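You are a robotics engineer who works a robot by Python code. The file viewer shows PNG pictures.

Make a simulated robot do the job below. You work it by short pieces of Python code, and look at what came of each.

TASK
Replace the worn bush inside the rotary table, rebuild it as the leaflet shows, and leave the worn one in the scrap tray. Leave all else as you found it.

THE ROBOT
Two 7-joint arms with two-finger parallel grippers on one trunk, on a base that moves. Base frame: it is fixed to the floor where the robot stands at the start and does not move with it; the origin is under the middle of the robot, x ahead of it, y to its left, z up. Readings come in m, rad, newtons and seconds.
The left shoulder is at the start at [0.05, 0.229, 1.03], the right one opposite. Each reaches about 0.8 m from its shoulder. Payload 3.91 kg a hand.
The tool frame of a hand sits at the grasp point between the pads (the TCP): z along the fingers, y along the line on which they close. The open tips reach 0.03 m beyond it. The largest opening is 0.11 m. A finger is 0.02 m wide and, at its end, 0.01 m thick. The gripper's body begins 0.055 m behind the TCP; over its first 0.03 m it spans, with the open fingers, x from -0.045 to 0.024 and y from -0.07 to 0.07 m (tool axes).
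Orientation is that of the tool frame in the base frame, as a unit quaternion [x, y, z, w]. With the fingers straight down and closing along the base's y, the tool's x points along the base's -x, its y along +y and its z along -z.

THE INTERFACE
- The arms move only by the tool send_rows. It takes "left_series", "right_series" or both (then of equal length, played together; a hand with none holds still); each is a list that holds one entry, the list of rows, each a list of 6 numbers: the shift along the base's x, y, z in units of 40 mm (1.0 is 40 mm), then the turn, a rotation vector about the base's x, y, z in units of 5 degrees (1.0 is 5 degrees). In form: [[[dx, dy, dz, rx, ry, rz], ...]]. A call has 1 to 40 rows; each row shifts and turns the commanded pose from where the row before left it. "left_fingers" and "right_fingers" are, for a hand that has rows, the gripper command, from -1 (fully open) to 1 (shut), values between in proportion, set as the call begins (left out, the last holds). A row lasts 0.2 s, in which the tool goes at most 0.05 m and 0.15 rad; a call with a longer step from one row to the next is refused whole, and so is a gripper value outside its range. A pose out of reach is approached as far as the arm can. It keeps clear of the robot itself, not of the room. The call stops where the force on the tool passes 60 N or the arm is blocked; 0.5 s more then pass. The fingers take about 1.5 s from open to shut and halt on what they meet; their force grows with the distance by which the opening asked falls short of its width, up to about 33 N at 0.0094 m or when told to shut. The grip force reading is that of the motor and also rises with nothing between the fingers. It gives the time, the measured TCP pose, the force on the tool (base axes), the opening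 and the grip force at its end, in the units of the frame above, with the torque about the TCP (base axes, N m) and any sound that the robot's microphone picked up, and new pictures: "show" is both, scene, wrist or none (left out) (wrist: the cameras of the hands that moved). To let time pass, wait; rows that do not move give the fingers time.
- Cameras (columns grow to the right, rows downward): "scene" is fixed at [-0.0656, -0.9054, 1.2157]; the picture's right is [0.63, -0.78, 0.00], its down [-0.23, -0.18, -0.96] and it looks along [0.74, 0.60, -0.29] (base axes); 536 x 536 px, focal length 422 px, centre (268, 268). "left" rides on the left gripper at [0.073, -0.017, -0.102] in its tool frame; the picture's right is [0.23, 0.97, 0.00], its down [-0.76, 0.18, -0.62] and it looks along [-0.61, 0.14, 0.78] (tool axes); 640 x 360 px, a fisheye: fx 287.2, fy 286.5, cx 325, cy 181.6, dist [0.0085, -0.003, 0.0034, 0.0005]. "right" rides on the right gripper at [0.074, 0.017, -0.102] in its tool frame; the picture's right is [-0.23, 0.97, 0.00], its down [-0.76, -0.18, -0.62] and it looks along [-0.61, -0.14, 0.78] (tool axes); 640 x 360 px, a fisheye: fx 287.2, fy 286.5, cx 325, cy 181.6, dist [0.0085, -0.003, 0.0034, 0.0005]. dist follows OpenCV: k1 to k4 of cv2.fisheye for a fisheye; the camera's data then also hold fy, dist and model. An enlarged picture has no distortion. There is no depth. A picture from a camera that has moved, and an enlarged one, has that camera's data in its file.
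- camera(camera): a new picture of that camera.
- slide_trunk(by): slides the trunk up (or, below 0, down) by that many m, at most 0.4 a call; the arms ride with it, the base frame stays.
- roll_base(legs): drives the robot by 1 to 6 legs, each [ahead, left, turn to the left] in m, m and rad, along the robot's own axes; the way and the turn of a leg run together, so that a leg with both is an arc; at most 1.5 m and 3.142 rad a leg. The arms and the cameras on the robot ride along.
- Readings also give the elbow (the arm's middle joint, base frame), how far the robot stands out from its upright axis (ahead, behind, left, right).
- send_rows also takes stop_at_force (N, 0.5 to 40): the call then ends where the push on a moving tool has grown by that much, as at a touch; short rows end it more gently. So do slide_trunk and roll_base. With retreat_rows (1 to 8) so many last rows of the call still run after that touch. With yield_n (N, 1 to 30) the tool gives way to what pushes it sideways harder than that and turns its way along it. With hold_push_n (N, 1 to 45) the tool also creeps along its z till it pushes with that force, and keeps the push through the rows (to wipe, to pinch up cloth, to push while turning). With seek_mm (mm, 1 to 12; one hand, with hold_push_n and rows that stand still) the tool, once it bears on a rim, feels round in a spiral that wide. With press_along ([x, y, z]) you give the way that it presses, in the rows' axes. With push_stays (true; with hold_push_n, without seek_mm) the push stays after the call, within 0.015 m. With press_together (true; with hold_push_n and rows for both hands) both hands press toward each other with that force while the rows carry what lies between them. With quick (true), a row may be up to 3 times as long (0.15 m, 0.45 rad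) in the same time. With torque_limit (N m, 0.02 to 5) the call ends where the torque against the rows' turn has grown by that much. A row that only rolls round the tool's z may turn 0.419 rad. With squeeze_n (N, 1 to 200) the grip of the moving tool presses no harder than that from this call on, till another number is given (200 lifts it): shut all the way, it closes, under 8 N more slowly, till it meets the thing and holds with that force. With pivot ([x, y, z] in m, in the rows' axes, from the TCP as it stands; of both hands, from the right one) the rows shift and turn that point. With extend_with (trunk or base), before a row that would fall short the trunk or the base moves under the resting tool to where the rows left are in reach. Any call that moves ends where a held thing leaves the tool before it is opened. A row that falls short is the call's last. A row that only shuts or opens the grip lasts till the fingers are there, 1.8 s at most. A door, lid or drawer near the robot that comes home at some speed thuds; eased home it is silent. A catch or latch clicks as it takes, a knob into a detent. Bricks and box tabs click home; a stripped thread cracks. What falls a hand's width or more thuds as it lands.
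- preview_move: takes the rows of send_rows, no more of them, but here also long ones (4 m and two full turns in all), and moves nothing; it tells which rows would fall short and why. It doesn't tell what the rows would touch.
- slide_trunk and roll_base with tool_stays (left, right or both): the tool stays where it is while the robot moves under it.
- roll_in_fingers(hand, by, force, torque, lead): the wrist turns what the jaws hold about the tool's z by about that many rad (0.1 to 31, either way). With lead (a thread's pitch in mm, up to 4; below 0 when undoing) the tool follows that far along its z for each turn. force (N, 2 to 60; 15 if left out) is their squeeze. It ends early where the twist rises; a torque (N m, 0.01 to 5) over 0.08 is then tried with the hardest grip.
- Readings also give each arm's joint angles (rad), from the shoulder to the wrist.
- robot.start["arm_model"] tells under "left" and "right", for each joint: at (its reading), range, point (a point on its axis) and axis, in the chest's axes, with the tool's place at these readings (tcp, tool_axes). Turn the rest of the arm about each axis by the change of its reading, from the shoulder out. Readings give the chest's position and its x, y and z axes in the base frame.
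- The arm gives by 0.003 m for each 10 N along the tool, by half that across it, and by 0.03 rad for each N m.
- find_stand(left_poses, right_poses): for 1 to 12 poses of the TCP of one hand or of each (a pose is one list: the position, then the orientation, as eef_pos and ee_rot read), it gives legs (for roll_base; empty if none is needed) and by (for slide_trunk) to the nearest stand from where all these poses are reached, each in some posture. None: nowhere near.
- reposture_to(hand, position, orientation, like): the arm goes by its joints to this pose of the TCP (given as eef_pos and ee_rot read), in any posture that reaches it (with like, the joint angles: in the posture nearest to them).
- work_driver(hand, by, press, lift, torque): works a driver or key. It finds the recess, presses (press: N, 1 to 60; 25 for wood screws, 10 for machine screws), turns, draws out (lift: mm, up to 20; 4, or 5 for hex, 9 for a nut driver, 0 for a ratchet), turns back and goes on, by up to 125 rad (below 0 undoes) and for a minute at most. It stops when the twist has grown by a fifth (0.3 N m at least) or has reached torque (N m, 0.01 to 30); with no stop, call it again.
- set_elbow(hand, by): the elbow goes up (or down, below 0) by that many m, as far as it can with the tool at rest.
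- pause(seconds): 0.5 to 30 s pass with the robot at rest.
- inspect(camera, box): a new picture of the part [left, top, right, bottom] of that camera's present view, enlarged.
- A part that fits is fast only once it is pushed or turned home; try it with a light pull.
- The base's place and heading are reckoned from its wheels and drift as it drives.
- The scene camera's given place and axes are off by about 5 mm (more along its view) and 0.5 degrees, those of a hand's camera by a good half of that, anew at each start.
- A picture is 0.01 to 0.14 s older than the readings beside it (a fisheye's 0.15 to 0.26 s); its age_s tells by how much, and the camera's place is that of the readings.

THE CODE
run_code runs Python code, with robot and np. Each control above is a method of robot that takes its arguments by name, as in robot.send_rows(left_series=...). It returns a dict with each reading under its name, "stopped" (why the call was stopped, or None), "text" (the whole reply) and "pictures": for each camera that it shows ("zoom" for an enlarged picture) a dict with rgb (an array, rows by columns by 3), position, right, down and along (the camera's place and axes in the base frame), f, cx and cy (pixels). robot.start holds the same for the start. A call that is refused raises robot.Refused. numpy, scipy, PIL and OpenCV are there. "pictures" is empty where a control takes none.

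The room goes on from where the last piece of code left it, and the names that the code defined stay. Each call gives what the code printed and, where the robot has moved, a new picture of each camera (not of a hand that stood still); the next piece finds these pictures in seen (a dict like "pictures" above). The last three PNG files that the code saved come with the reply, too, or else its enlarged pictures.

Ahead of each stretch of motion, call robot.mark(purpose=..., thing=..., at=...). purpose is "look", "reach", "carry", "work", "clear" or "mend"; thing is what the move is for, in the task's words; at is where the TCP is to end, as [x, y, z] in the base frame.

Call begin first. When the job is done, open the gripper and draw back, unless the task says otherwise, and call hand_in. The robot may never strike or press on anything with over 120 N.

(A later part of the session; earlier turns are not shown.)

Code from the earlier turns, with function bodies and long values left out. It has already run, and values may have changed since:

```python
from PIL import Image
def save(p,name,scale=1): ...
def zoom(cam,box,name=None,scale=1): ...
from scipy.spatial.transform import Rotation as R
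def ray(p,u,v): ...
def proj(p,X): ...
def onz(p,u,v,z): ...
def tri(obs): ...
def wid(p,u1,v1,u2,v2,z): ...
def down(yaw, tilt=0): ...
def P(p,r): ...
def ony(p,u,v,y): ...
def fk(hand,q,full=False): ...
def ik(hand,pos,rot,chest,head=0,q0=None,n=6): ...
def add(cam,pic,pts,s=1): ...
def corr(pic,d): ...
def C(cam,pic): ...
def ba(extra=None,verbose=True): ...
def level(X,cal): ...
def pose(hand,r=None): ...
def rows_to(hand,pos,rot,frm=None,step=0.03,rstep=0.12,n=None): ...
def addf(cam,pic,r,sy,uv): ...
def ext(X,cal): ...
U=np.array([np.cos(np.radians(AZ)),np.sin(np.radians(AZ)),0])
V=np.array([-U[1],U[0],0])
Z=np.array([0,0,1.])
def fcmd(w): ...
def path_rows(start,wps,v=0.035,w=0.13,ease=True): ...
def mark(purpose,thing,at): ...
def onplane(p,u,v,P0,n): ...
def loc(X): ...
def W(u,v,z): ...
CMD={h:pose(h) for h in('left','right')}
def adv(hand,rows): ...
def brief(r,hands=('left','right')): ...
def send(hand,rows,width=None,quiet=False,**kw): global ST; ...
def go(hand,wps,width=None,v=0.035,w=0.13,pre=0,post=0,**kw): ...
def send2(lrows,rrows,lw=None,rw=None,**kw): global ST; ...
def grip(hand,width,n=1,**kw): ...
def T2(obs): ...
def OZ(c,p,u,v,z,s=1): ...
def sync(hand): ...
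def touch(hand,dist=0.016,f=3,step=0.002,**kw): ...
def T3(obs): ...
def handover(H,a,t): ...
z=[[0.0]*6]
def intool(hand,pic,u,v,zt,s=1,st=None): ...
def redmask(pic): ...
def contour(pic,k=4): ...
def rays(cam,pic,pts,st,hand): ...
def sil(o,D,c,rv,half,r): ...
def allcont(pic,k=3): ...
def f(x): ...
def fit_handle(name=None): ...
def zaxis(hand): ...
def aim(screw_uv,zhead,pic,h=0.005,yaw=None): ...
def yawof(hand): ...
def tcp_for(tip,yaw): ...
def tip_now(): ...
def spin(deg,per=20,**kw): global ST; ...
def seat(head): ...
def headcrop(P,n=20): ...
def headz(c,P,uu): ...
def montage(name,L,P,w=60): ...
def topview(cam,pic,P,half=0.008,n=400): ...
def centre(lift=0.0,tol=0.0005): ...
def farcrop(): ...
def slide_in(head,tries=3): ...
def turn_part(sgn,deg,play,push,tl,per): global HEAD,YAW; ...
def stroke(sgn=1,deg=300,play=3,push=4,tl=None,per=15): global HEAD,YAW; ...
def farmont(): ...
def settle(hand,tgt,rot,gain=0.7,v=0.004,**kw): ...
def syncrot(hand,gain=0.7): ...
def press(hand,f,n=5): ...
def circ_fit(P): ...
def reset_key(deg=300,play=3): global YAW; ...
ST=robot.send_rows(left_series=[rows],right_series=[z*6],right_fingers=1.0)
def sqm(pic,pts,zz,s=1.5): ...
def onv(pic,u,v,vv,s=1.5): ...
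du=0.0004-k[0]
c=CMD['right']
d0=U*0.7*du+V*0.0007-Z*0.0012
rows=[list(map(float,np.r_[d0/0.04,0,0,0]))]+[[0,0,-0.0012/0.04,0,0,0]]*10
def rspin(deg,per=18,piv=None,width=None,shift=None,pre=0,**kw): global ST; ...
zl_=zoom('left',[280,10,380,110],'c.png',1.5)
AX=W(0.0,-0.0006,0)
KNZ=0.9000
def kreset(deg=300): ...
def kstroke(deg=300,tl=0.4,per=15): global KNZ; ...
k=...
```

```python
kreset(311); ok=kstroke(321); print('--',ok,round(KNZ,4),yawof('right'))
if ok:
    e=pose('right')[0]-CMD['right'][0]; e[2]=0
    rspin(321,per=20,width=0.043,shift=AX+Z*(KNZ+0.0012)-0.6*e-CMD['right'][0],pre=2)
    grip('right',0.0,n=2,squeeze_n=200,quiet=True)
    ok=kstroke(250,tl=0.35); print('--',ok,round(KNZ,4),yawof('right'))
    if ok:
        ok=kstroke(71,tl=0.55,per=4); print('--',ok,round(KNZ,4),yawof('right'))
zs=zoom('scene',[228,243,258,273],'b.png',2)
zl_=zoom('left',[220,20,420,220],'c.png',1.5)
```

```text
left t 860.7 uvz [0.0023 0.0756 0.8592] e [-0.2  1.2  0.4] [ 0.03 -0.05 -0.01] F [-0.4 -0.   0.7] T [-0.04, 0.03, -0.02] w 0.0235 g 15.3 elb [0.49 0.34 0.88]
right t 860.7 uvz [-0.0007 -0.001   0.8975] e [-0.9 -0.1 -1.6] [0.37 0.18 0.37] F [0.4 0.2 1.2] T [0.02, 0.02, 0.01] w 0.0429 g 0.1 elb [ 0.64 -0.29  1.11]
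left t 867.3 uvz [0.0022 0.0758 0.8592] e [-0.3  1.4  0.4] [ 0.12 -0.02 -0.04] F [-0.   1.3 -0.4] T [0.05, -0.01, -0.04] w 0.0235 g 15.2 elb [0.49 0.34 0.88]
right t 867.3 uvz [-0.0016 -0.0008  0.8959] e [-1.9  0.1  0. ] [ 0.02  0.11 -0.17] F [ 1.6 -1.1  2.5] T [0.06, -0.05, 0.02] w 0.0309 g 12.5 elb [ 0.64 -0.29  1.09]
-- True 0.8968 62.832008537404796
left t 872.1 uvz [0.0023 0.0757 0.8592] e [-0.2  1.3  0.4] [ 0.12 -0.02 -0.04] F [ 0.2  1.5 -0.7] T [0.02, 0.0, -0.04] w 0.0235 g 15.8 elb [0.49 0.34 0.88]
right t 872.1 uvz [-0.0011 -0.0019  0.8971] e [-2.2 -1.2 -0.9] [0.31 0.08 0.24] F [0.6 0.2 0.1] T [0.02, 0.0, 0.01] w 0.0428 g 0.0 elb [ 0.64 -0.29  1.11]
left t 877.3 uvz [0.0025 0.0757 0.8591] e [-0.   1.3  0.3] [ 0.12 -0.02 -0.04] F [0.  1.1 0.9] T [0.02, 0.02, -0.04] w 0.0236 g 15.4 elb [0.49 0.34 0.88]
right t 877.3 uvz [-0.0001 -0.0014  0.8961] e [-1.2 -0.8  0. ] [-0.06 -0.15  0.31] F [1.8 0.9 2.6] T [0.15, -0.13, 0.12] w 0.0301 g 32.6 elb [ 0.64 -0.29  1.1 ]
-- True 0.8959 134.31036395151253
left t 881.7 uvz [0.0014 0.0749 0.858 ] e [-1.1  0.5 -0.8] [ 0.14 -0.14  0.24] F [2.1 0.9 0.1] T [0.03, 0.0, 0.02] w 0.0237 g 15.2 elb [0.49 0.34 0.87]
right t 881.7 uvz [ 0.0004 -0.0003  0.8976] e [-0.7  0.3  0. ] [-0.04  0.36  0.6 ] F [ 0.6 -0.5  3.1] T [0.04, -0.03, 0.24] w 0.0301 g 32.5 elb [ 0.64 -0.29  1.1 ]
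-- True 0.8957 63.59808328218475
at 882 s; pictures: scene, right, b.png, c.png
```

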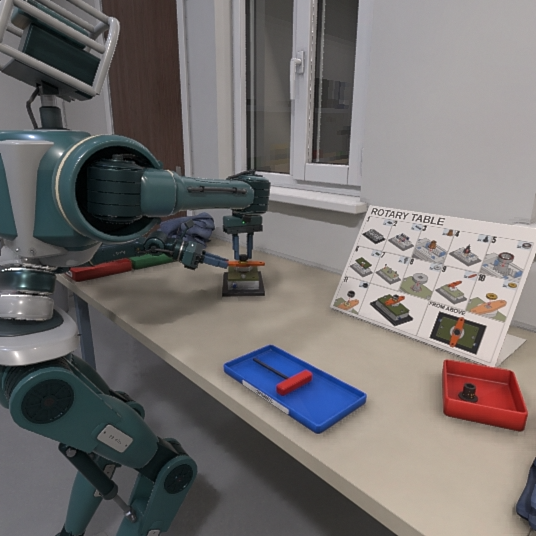

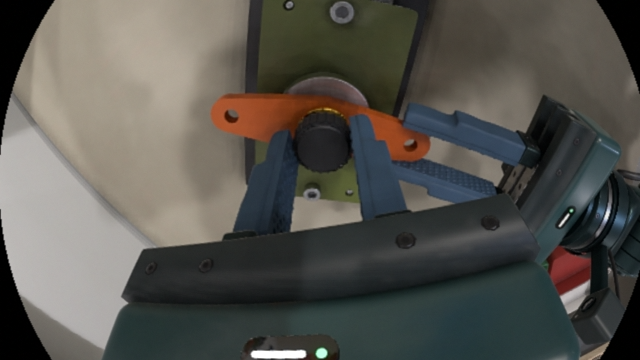

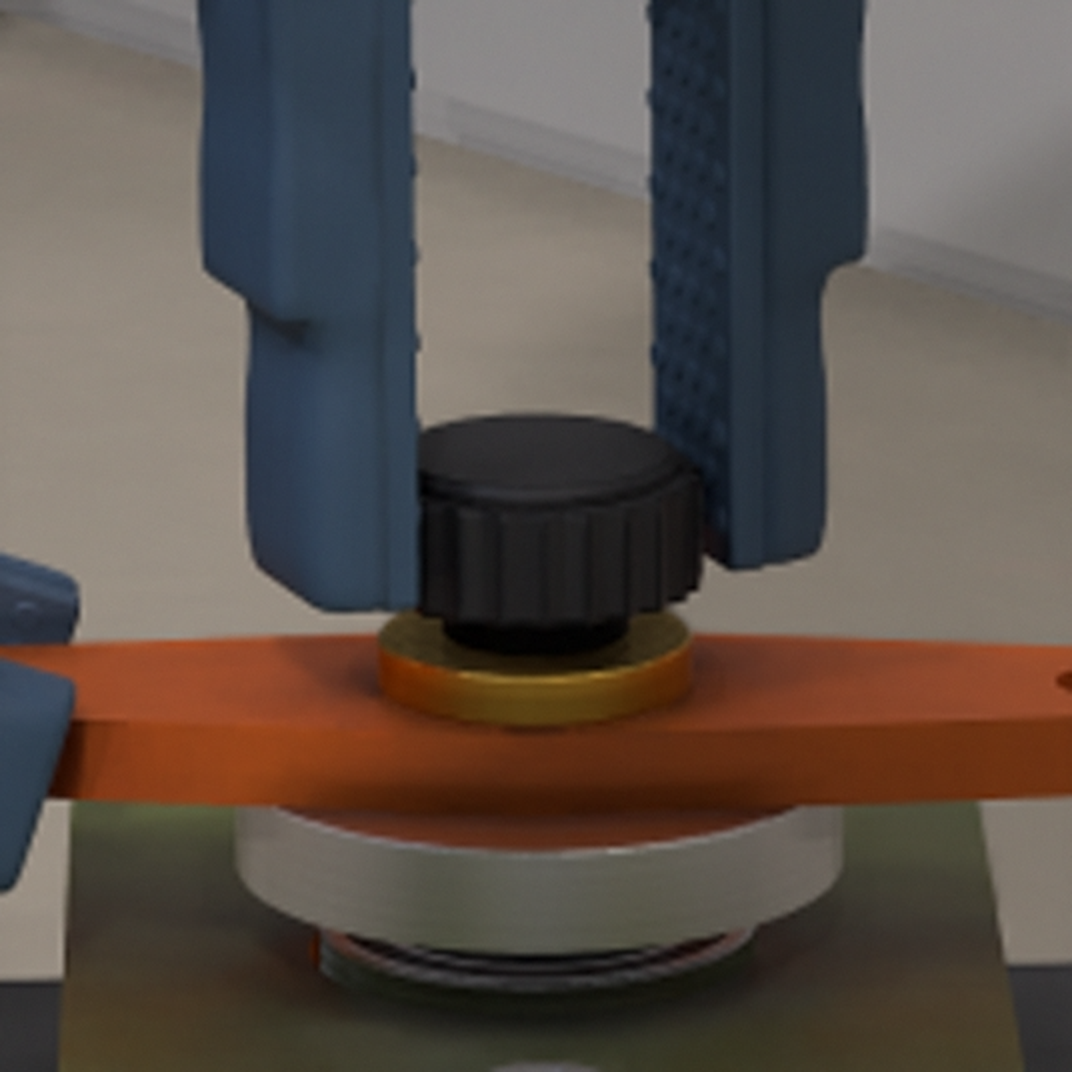

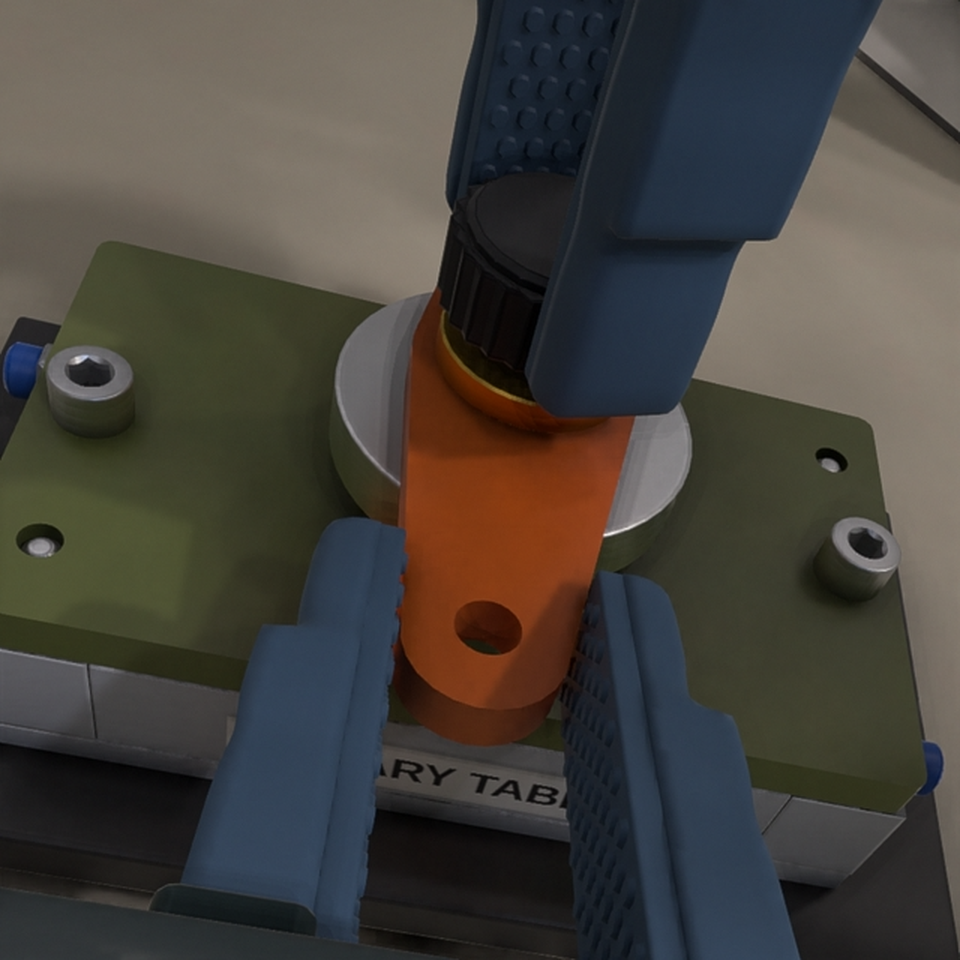

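```python
e=pose('right')[0]-CMD['right'][0]; e[2]=0
CMD['right']=(np.r_[CMD['right'][0][:2],pose('right')[0][2]],CMD['right'][1])
rspin(60,per=15,width=0.043,shift=Z*0.0008,pre=2)
grip('right',0.0,n=2,squeeze_n=200,quiet=True)
y0=yawof('right')
rspin(-30,per=3,hold_push_n=2.5,torque_limit=0.45)
print(y0,yawof('right'))
zs=zoom('scene',[228,243,258,273],'b.png',2)
zl_=zoom('left',[220,20,420,220],'c.png',1.5)
```

```text
left t 883.8 uvz [0.0014 0.0748 0.8592] e [-1.1  0.4  0.4] [ 0.28  0.01 -0.26] F [-1.1 -0.1  1.2] T [-0.03, 0.02, -0.08] w 0.0239 g 15.3 elb [0.49 0.34 0.88]
right t 883.8 uvz [ 0.0002 -0.0008  0.8977] e [-0.9 -0.2 -0.7] [-0.22  0.29  0.03] F [0.1 0.  0.6] T [0.03, 0.02, 0.02] w 0.0432 g 0.0 elb [ 0.64 -0.29  1.1 ]
left t 888.4 uvz [0.0029 0.0736 0.8599] e [ 0.4 -0.8  1.1] [ 0.21 -0.28  0.21] F [ 4.1 -0.4  0.1] T [0.05, -0.02, 0.01] w 0.0242 g 16.8 elb [0.49 0.34 0.88]
right t 888.4 uvz [ 0.0003 -0.0015  0.8966] e [-0.8 -0.8  0. ] [-0.03  0.46  0.81] F [-0.1  2.1  1.6] T [0.02, -0.03, 0.35] w 0.0304 g 33.3 elb [ 0.64 -0.29  1.1 ]
123.12701202253898 93.81111930621985
at 888 s; pictures: scene, right, b.png, c.png
```

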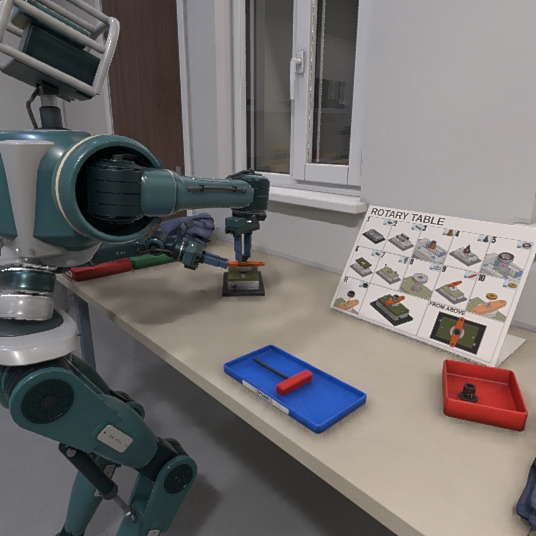

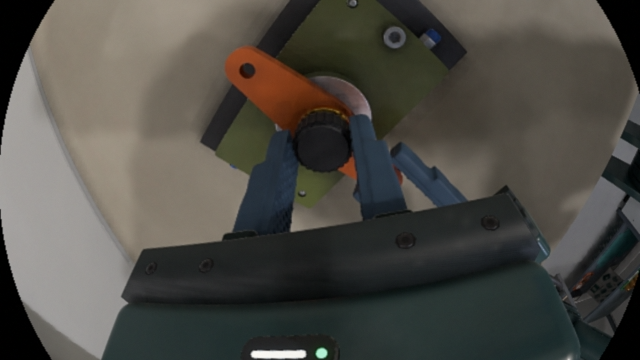

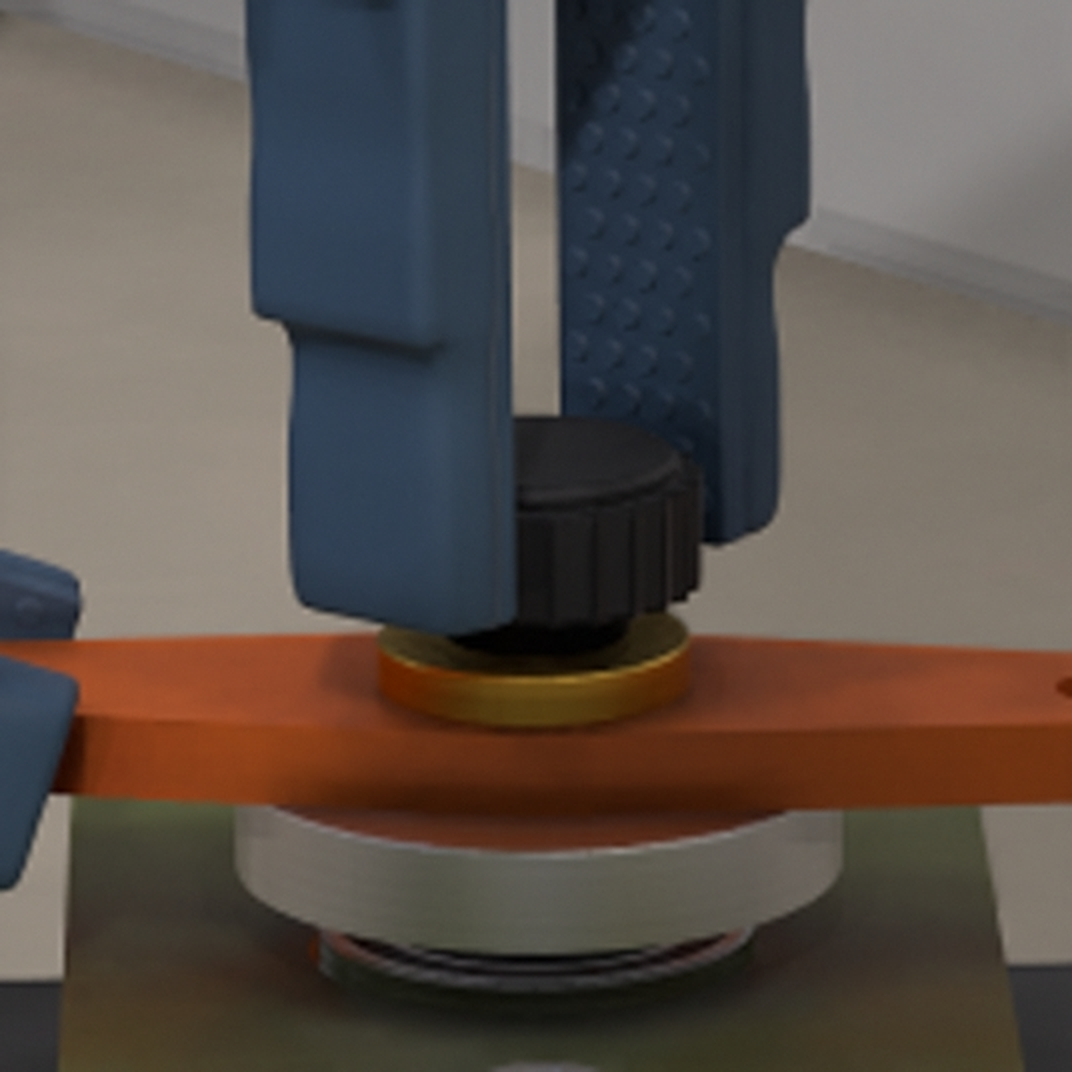

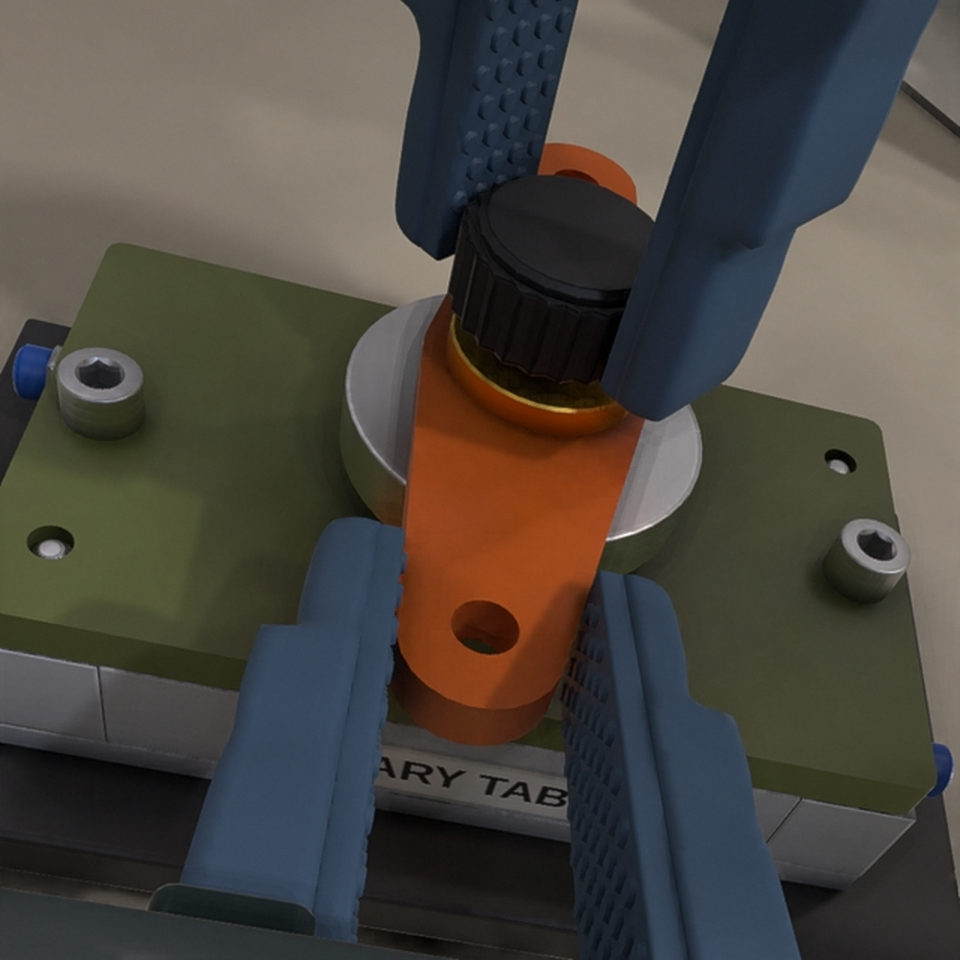

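```python
c=CMD['right']
mark('clear','knob',c[0]+Z*0.055)
go('right',[(c[0]+Z*0.055,c[1])],width=0.055,v=0.018,pre=3)
brief(ST,('left',))
za=zoom('right',[190,0,450,230],'a.png',1.5)
zl_=zoom('left',[220,20,420,220],'c.png',1.5)
zs=zoom('scene',[213,240,273,300],'b.png',2)
```

```text
right t 891.3 uvz [-0.0001 -0.0013  0.951 ] e [-1.2 -0.6 -0.6] [-0.02  0.34  0.24] F [-0.4 -0.3 -0.2] T [-0.07, -0.02, 0.02] w 0.0553 g 0.0 elb [ 0.64 -0.3   1.13]
left t 891.3 uvz [0.0014 0.0748 0.8594] e [-1.1  0.4  0.6] [ 0.21 -0.05 -0.08] F [1.9 1.5 0.3] T [0.05, 0.02, -0.03] w 0.0236 g 14.8 elb [0.49 0.34 0.88]
at 891 s; pictures: scene, right, a.png, c.png, b.png
```

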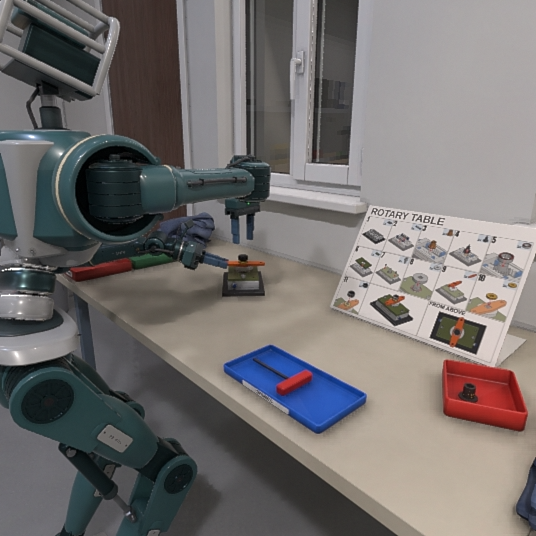

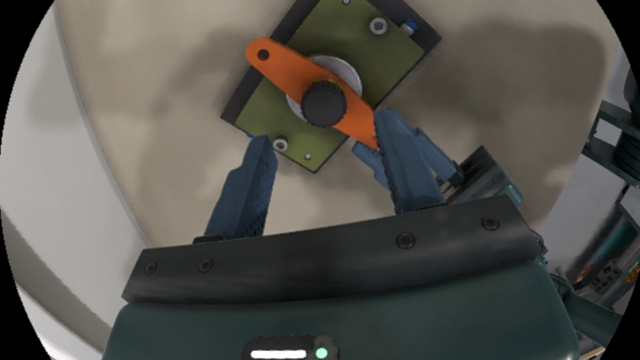

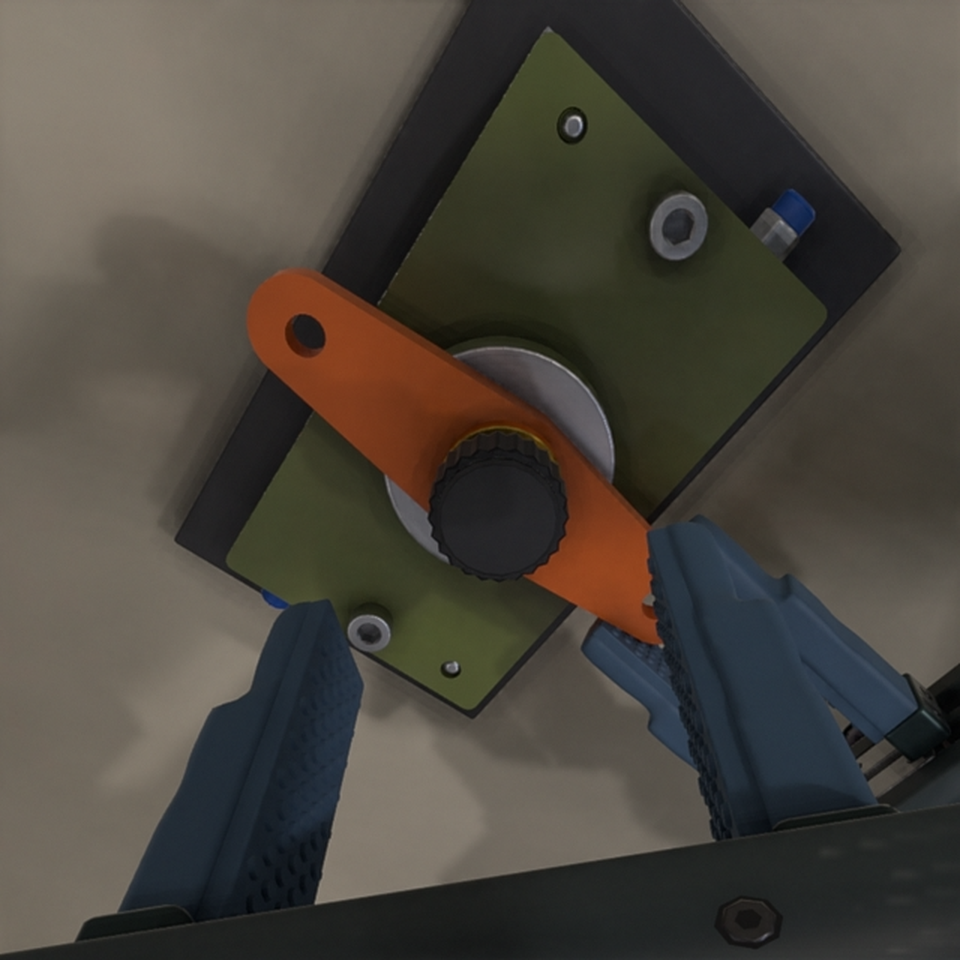

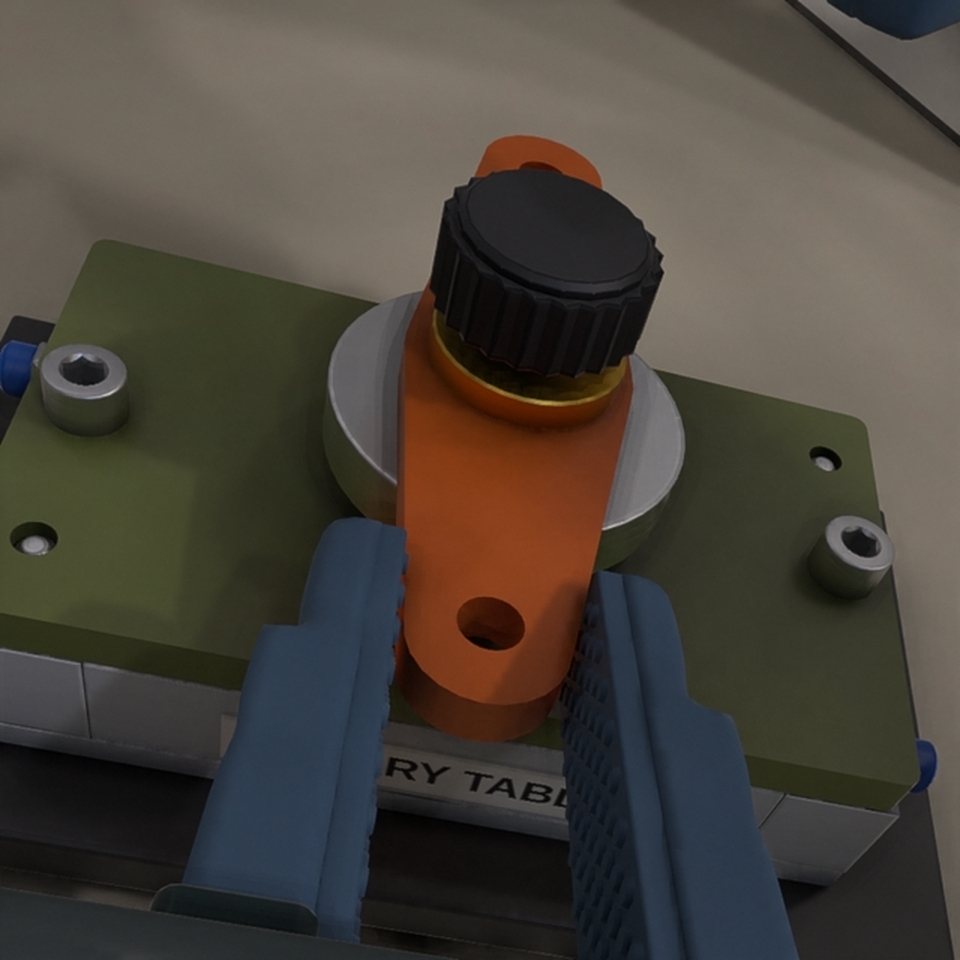

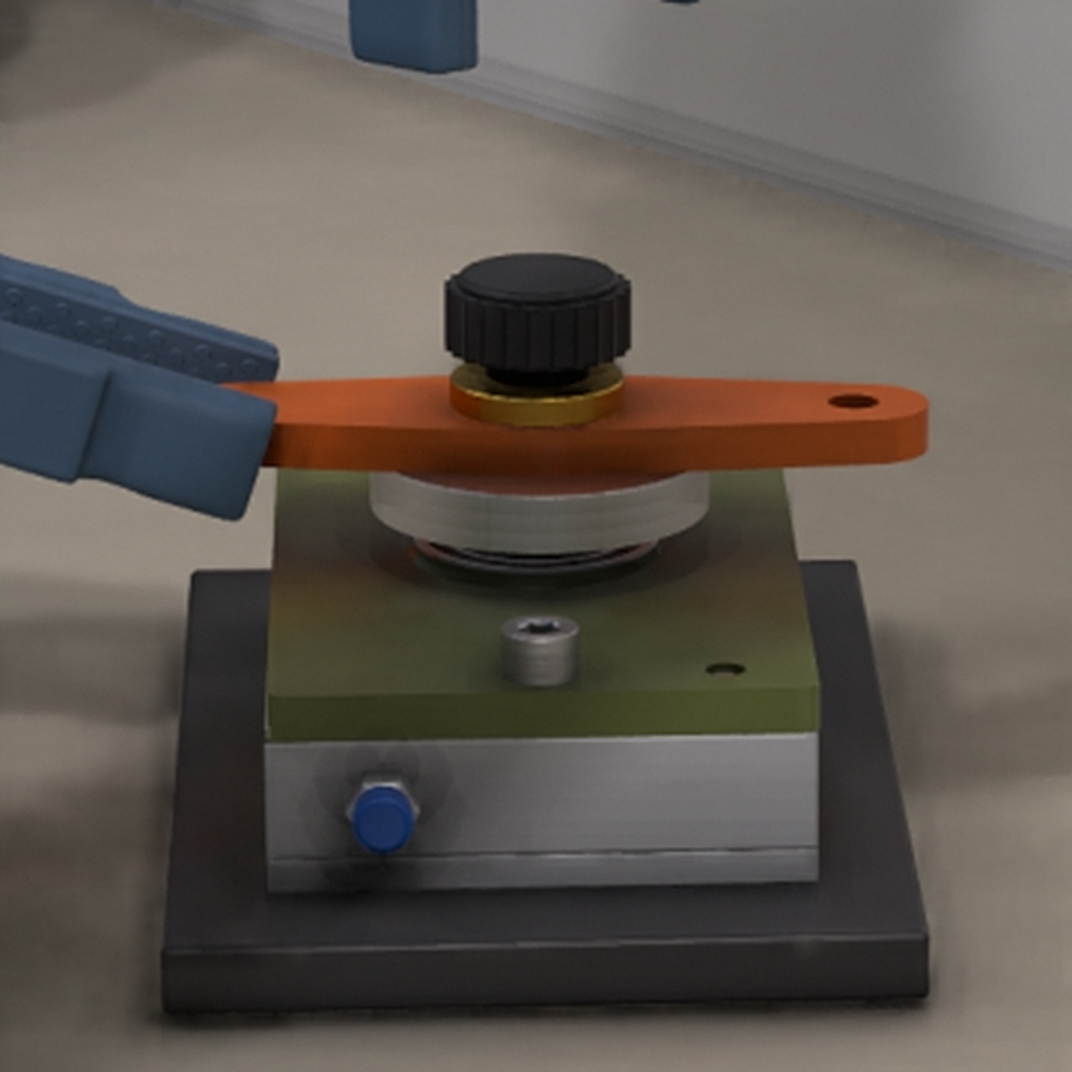

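```python
h1=OZ('left',zl_,490,622,0.8553,1.5); h2=OZ('left',zl_,541,175,0.8553,1.5)
s1=OZ('left',zl_,83,369,0.836,1.5); s2=OZ('left',zl_,860,541,0.836,1.5)
ang=np.degrees(np.arctan2(*(h1-h2)[[1,0]])-np.arctan2(*(s1-s2)[[1,0]])); print('left cam',ang)
a1=OZ('right',za,305,335,0.8553,1.5); kc=OZ('right',za,497,520,0.8774,1.5); t1=OZ('right',za,369,633,0.836,1.5); t2=OZ('right',za,678,227,0.836,1.5)
print('right cam',a1,kc,t1,t2,np.degrees(np.arctan2(*((t1+t2)/2-a1)[[1,0]])-np.arctan2(*(t1-t2)[[1,0]])))
if abs(ang-90)<2.5:
    c=CMD['left']
    LEND=W(0.0,0.19,0.975)
    lrows=z*3+path_rows(c,[(c[0]+V*0.045+Z*0.02,c[1]),(LEND,down(125,-52))],0.018,0.08)
    REND=np.array([0.72,-0.28,1.0])
    rrows=z*2+path_rows(CMD['right'],[(REND,down(130))],0.028,0.1)
    n=max(len(lrows),len(rrows))
    pv=robot.preview_move(left_series=[lrows+z*(n-len(lrows))],right_series=[rrows+z*(n-len(rrows))]); print(pv['text'],n)
    if pv['text'].startswith('every row is in reach'):
        mark('clear','orange arm',LEND)
        send2(lrows,rrows,lw=0.055,squeeze_n=200)
        zl_=zoom('left',[220,0,420,150],'a.png',1.5)
        zs=zoom('scene',[213,240,273,300],'b.png',2)
        zt=zoom('scene',[325,195,536,440],'c.png',2)
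```

```text
left cam 89.50207220085262
right cam [ 0.0001 -0.0517  0.8553] [0.0012 0.0012 0.8774] [0.0668 0.0028 0.836 ] [-0.0635  0.0028  0.836 ] 88.37092613786857
every row is in reach 15
left t 895.1 uvz [-0.0026  0.1911  0.9754] e [-2.6  1.1  0.4] [ 0.19 -0.3  -0.1 ] F [0.2 0.2 0. ] T [0.0, 0.03, 0.0] w 0.0547 g 0.0 elb [0.51 0.42 0.97]
right t 895.1 uvz [-0.2341 -0.0578  0.9998] e [-1.3  0.1 -0.2] [-0.45  0.19  0.2 ] F [ 0.4  0.6 -0.8] T [-0.05, -0.01, 0.0] w 0.0553 g 0.0 elb [ 0.53 -0.5   1.14]
at 895 s; pictures: scene, right, left, a.png, b.png, c.png
```

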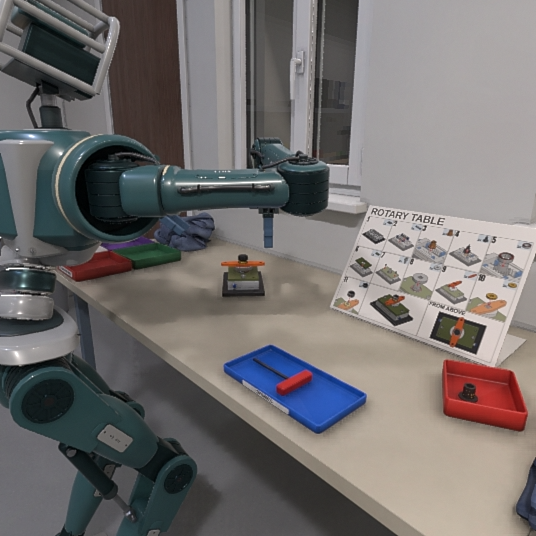

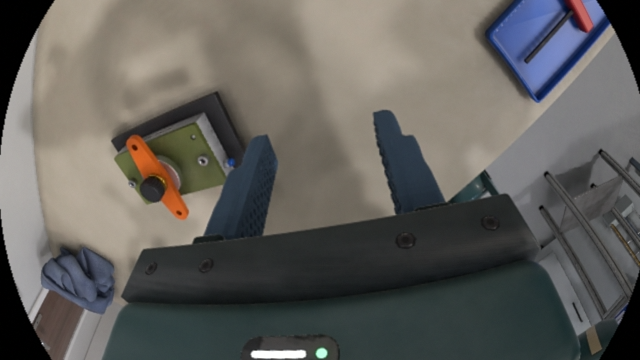

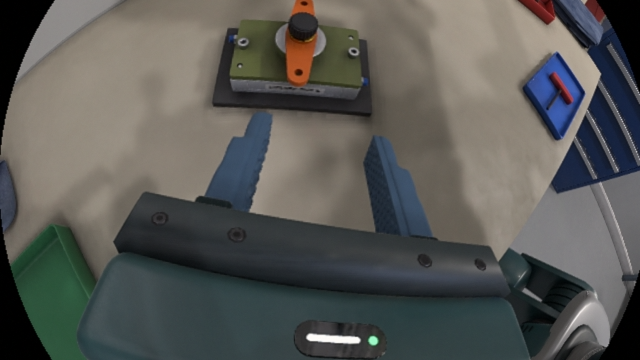

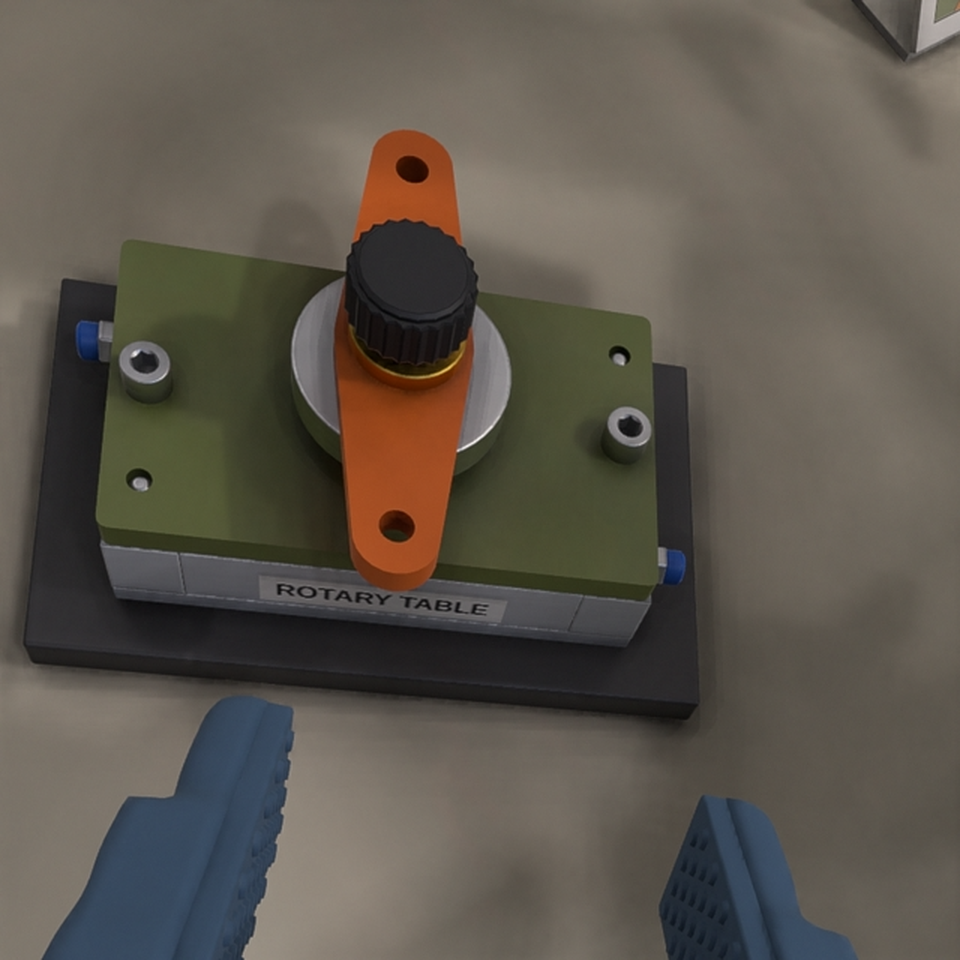

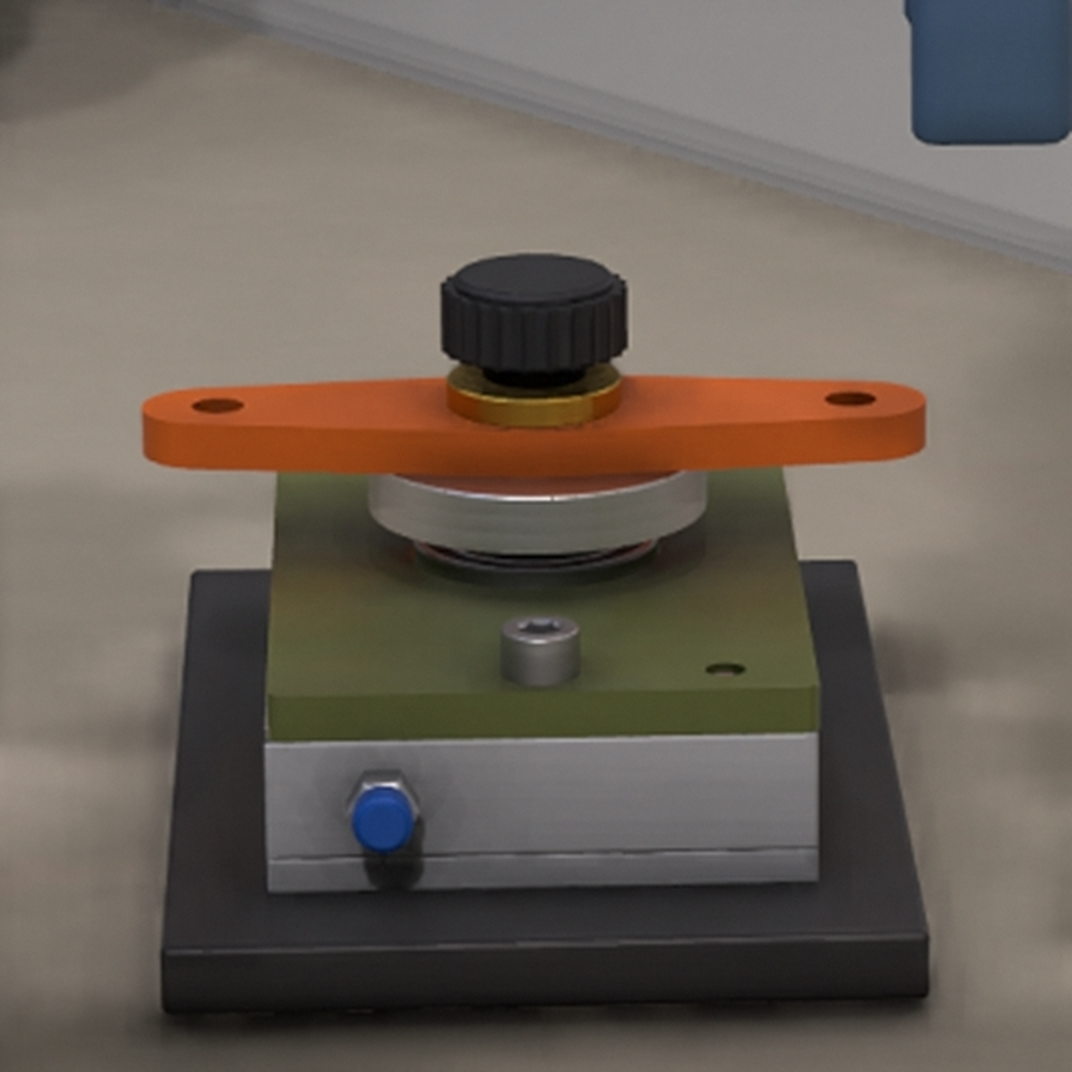

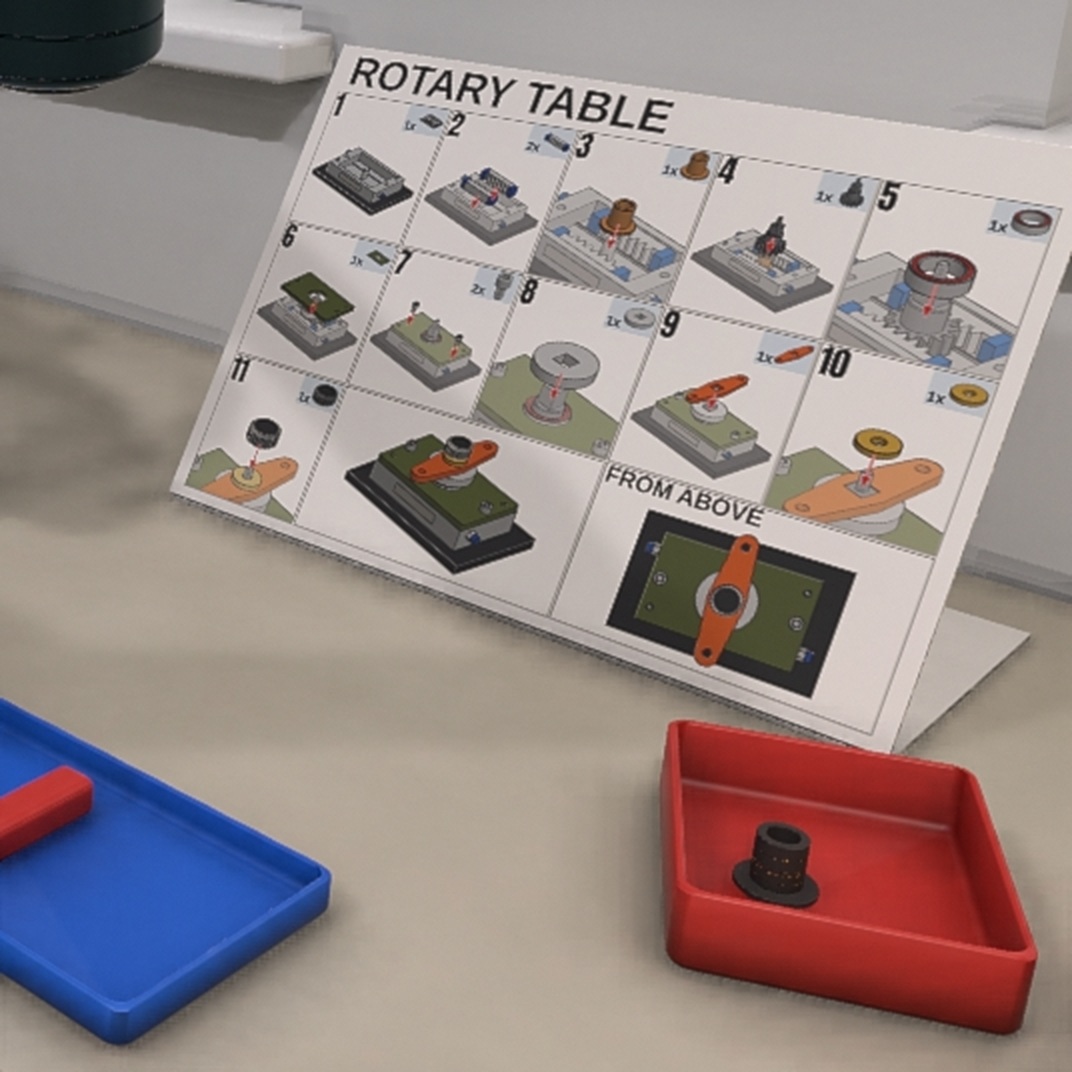

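```python
h1=OZ('left',zl_,397,526,0.8553,1.5); h2=OZ('left',zl_,412,169,0.8553,1.5); s1=OZ('left',zl_,144,361,0.836,1.5); s2=OZ('left',zl_,629,425,0.836,1.5)
print('arm angle',np.degrees(np.arctan2(*(h1-h2)[[1,0]])-np.arctan2(*(s1-s2)[[1,0]])))
s0=robot.start['pictures']['scene']['rgb']; s1_=robot.camera(camera='scene')['pictures']['scene']['rgb']
im=np.vstack([s0[190:470],s1_[190:470]]); Image.fromarray(im).resize((1072,1120),Image.LANCZOS).save('a.png')
zt=zoom('scene',[50,205,220,295],'b.png',2)
zt2=zoom('left',[470,0,640,150],'c.png',1.5)
```

```text
arm angle 89.34368452544629
at 895 s; pictures: a.png, b.png, c.png
```

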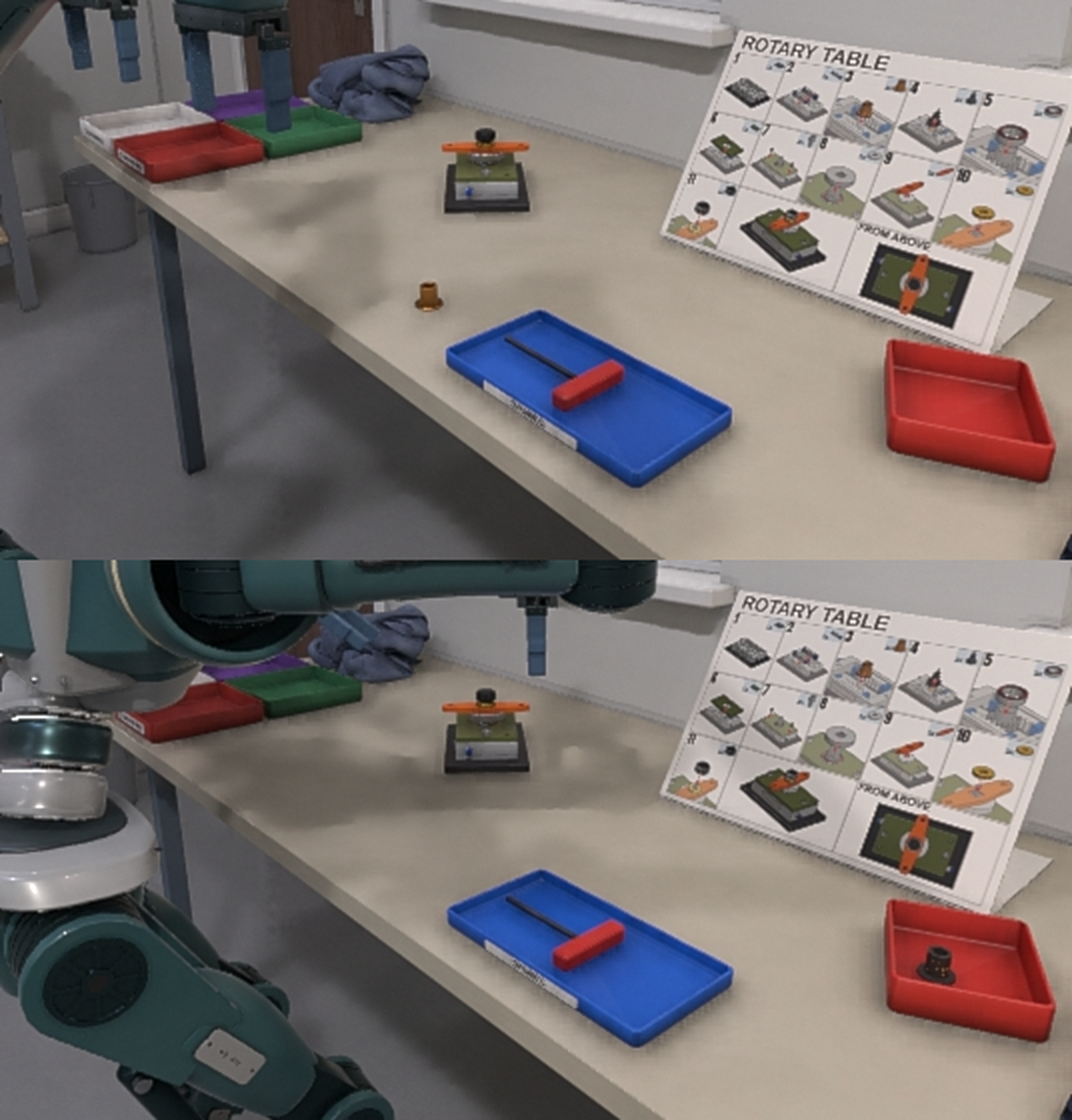

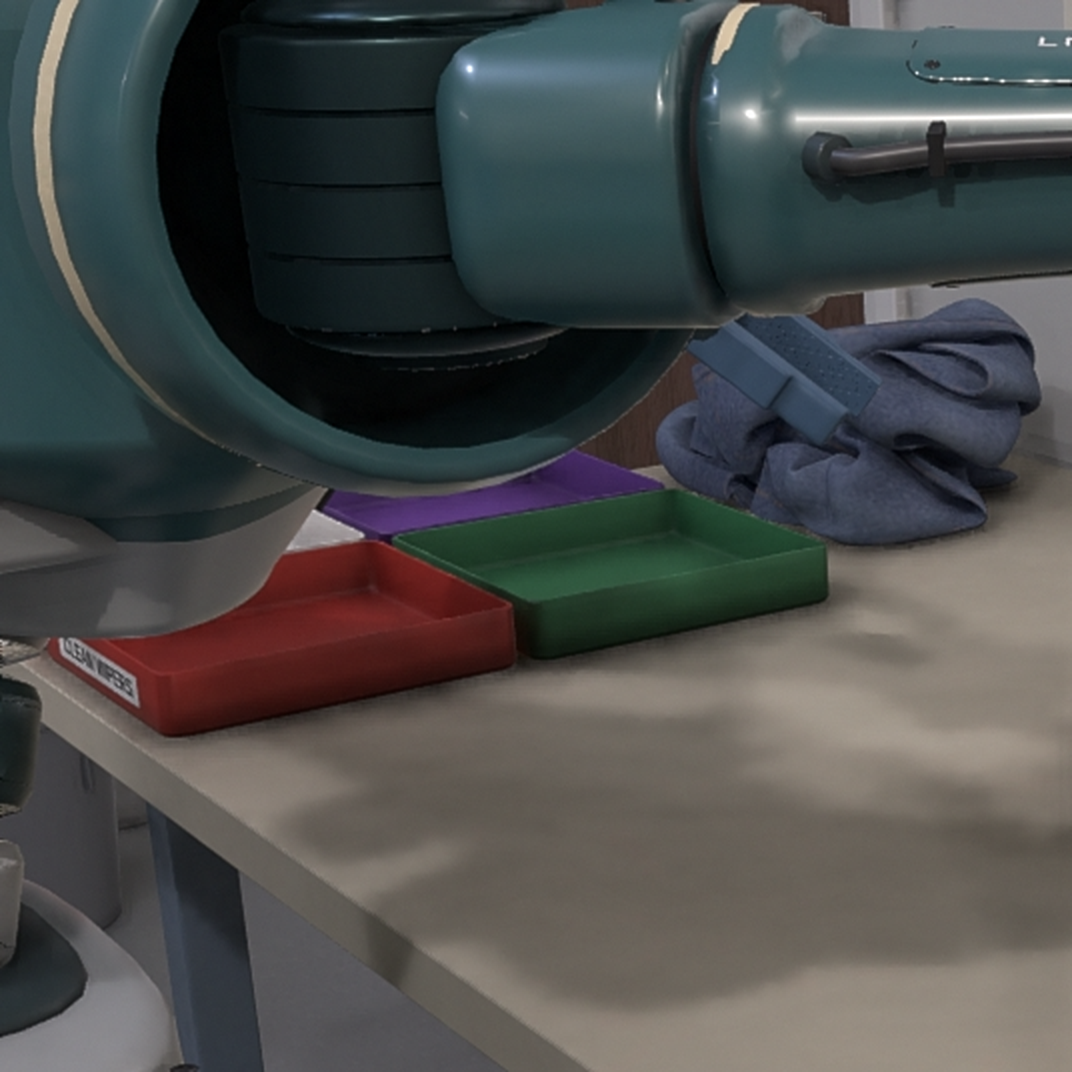

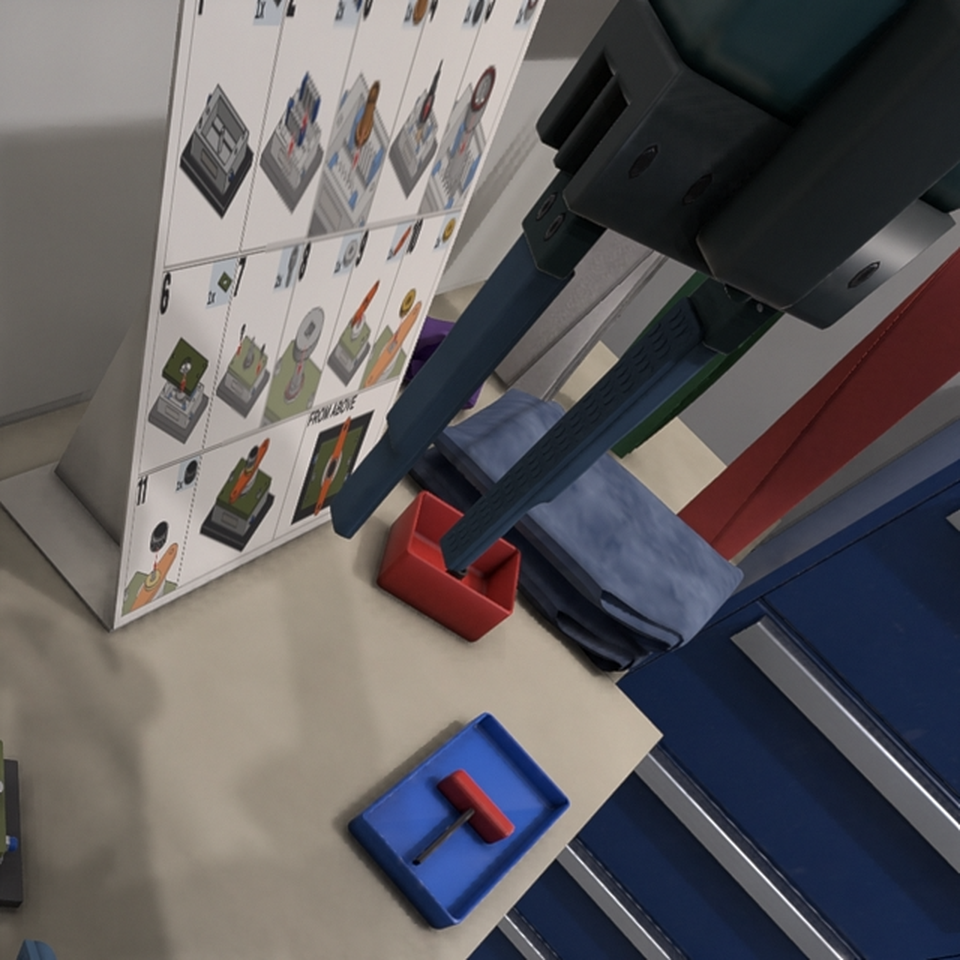

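```python
import os,glob
print(sorted(glob.glob('*.png'),key=os.path.getmtime)[:60])
cands=[]
for k,v in list(globals().items()):
    if isinstance(v,dict) and 'rgb' in v and 'along' in v:
        try:
            uv=proj(v,np.array([0.56,0.55,0.80]))[0]; h,w=v['rgb'].shape[:2]
            zz_=(np.array([0.56,0.55,0.80])-np.array(v['position']))@np.array(v['along'])
            if zz_>0 and 0<uv[0]<w and 0<uv[1]<h: cands.append((k,v['f'],uv.round(0),np.round(v['position'],2)))
        except Exception as e: pass
for c_ in cands: print(c_)
Image.fromarray(s0[225:290,30:110]).resize((1040,845),Image.LANCZOS).save('a.png')
```

```text
['leaf.png', 'tab.png', 'a.png', 'b.png', 'c.png']
('zt', 1328.9, array([ 11., 311.]), array([-0.07, -0.91,  1.22]))
('S', 421.5, array([ 50., 262.]), array([-0.06, -0.9 ,  1.22]))
('sc', 421.5, array([ 53., 264.]), array([-0.07, -0.91,  1.22]))
at 895 s; pictures: a.png
```

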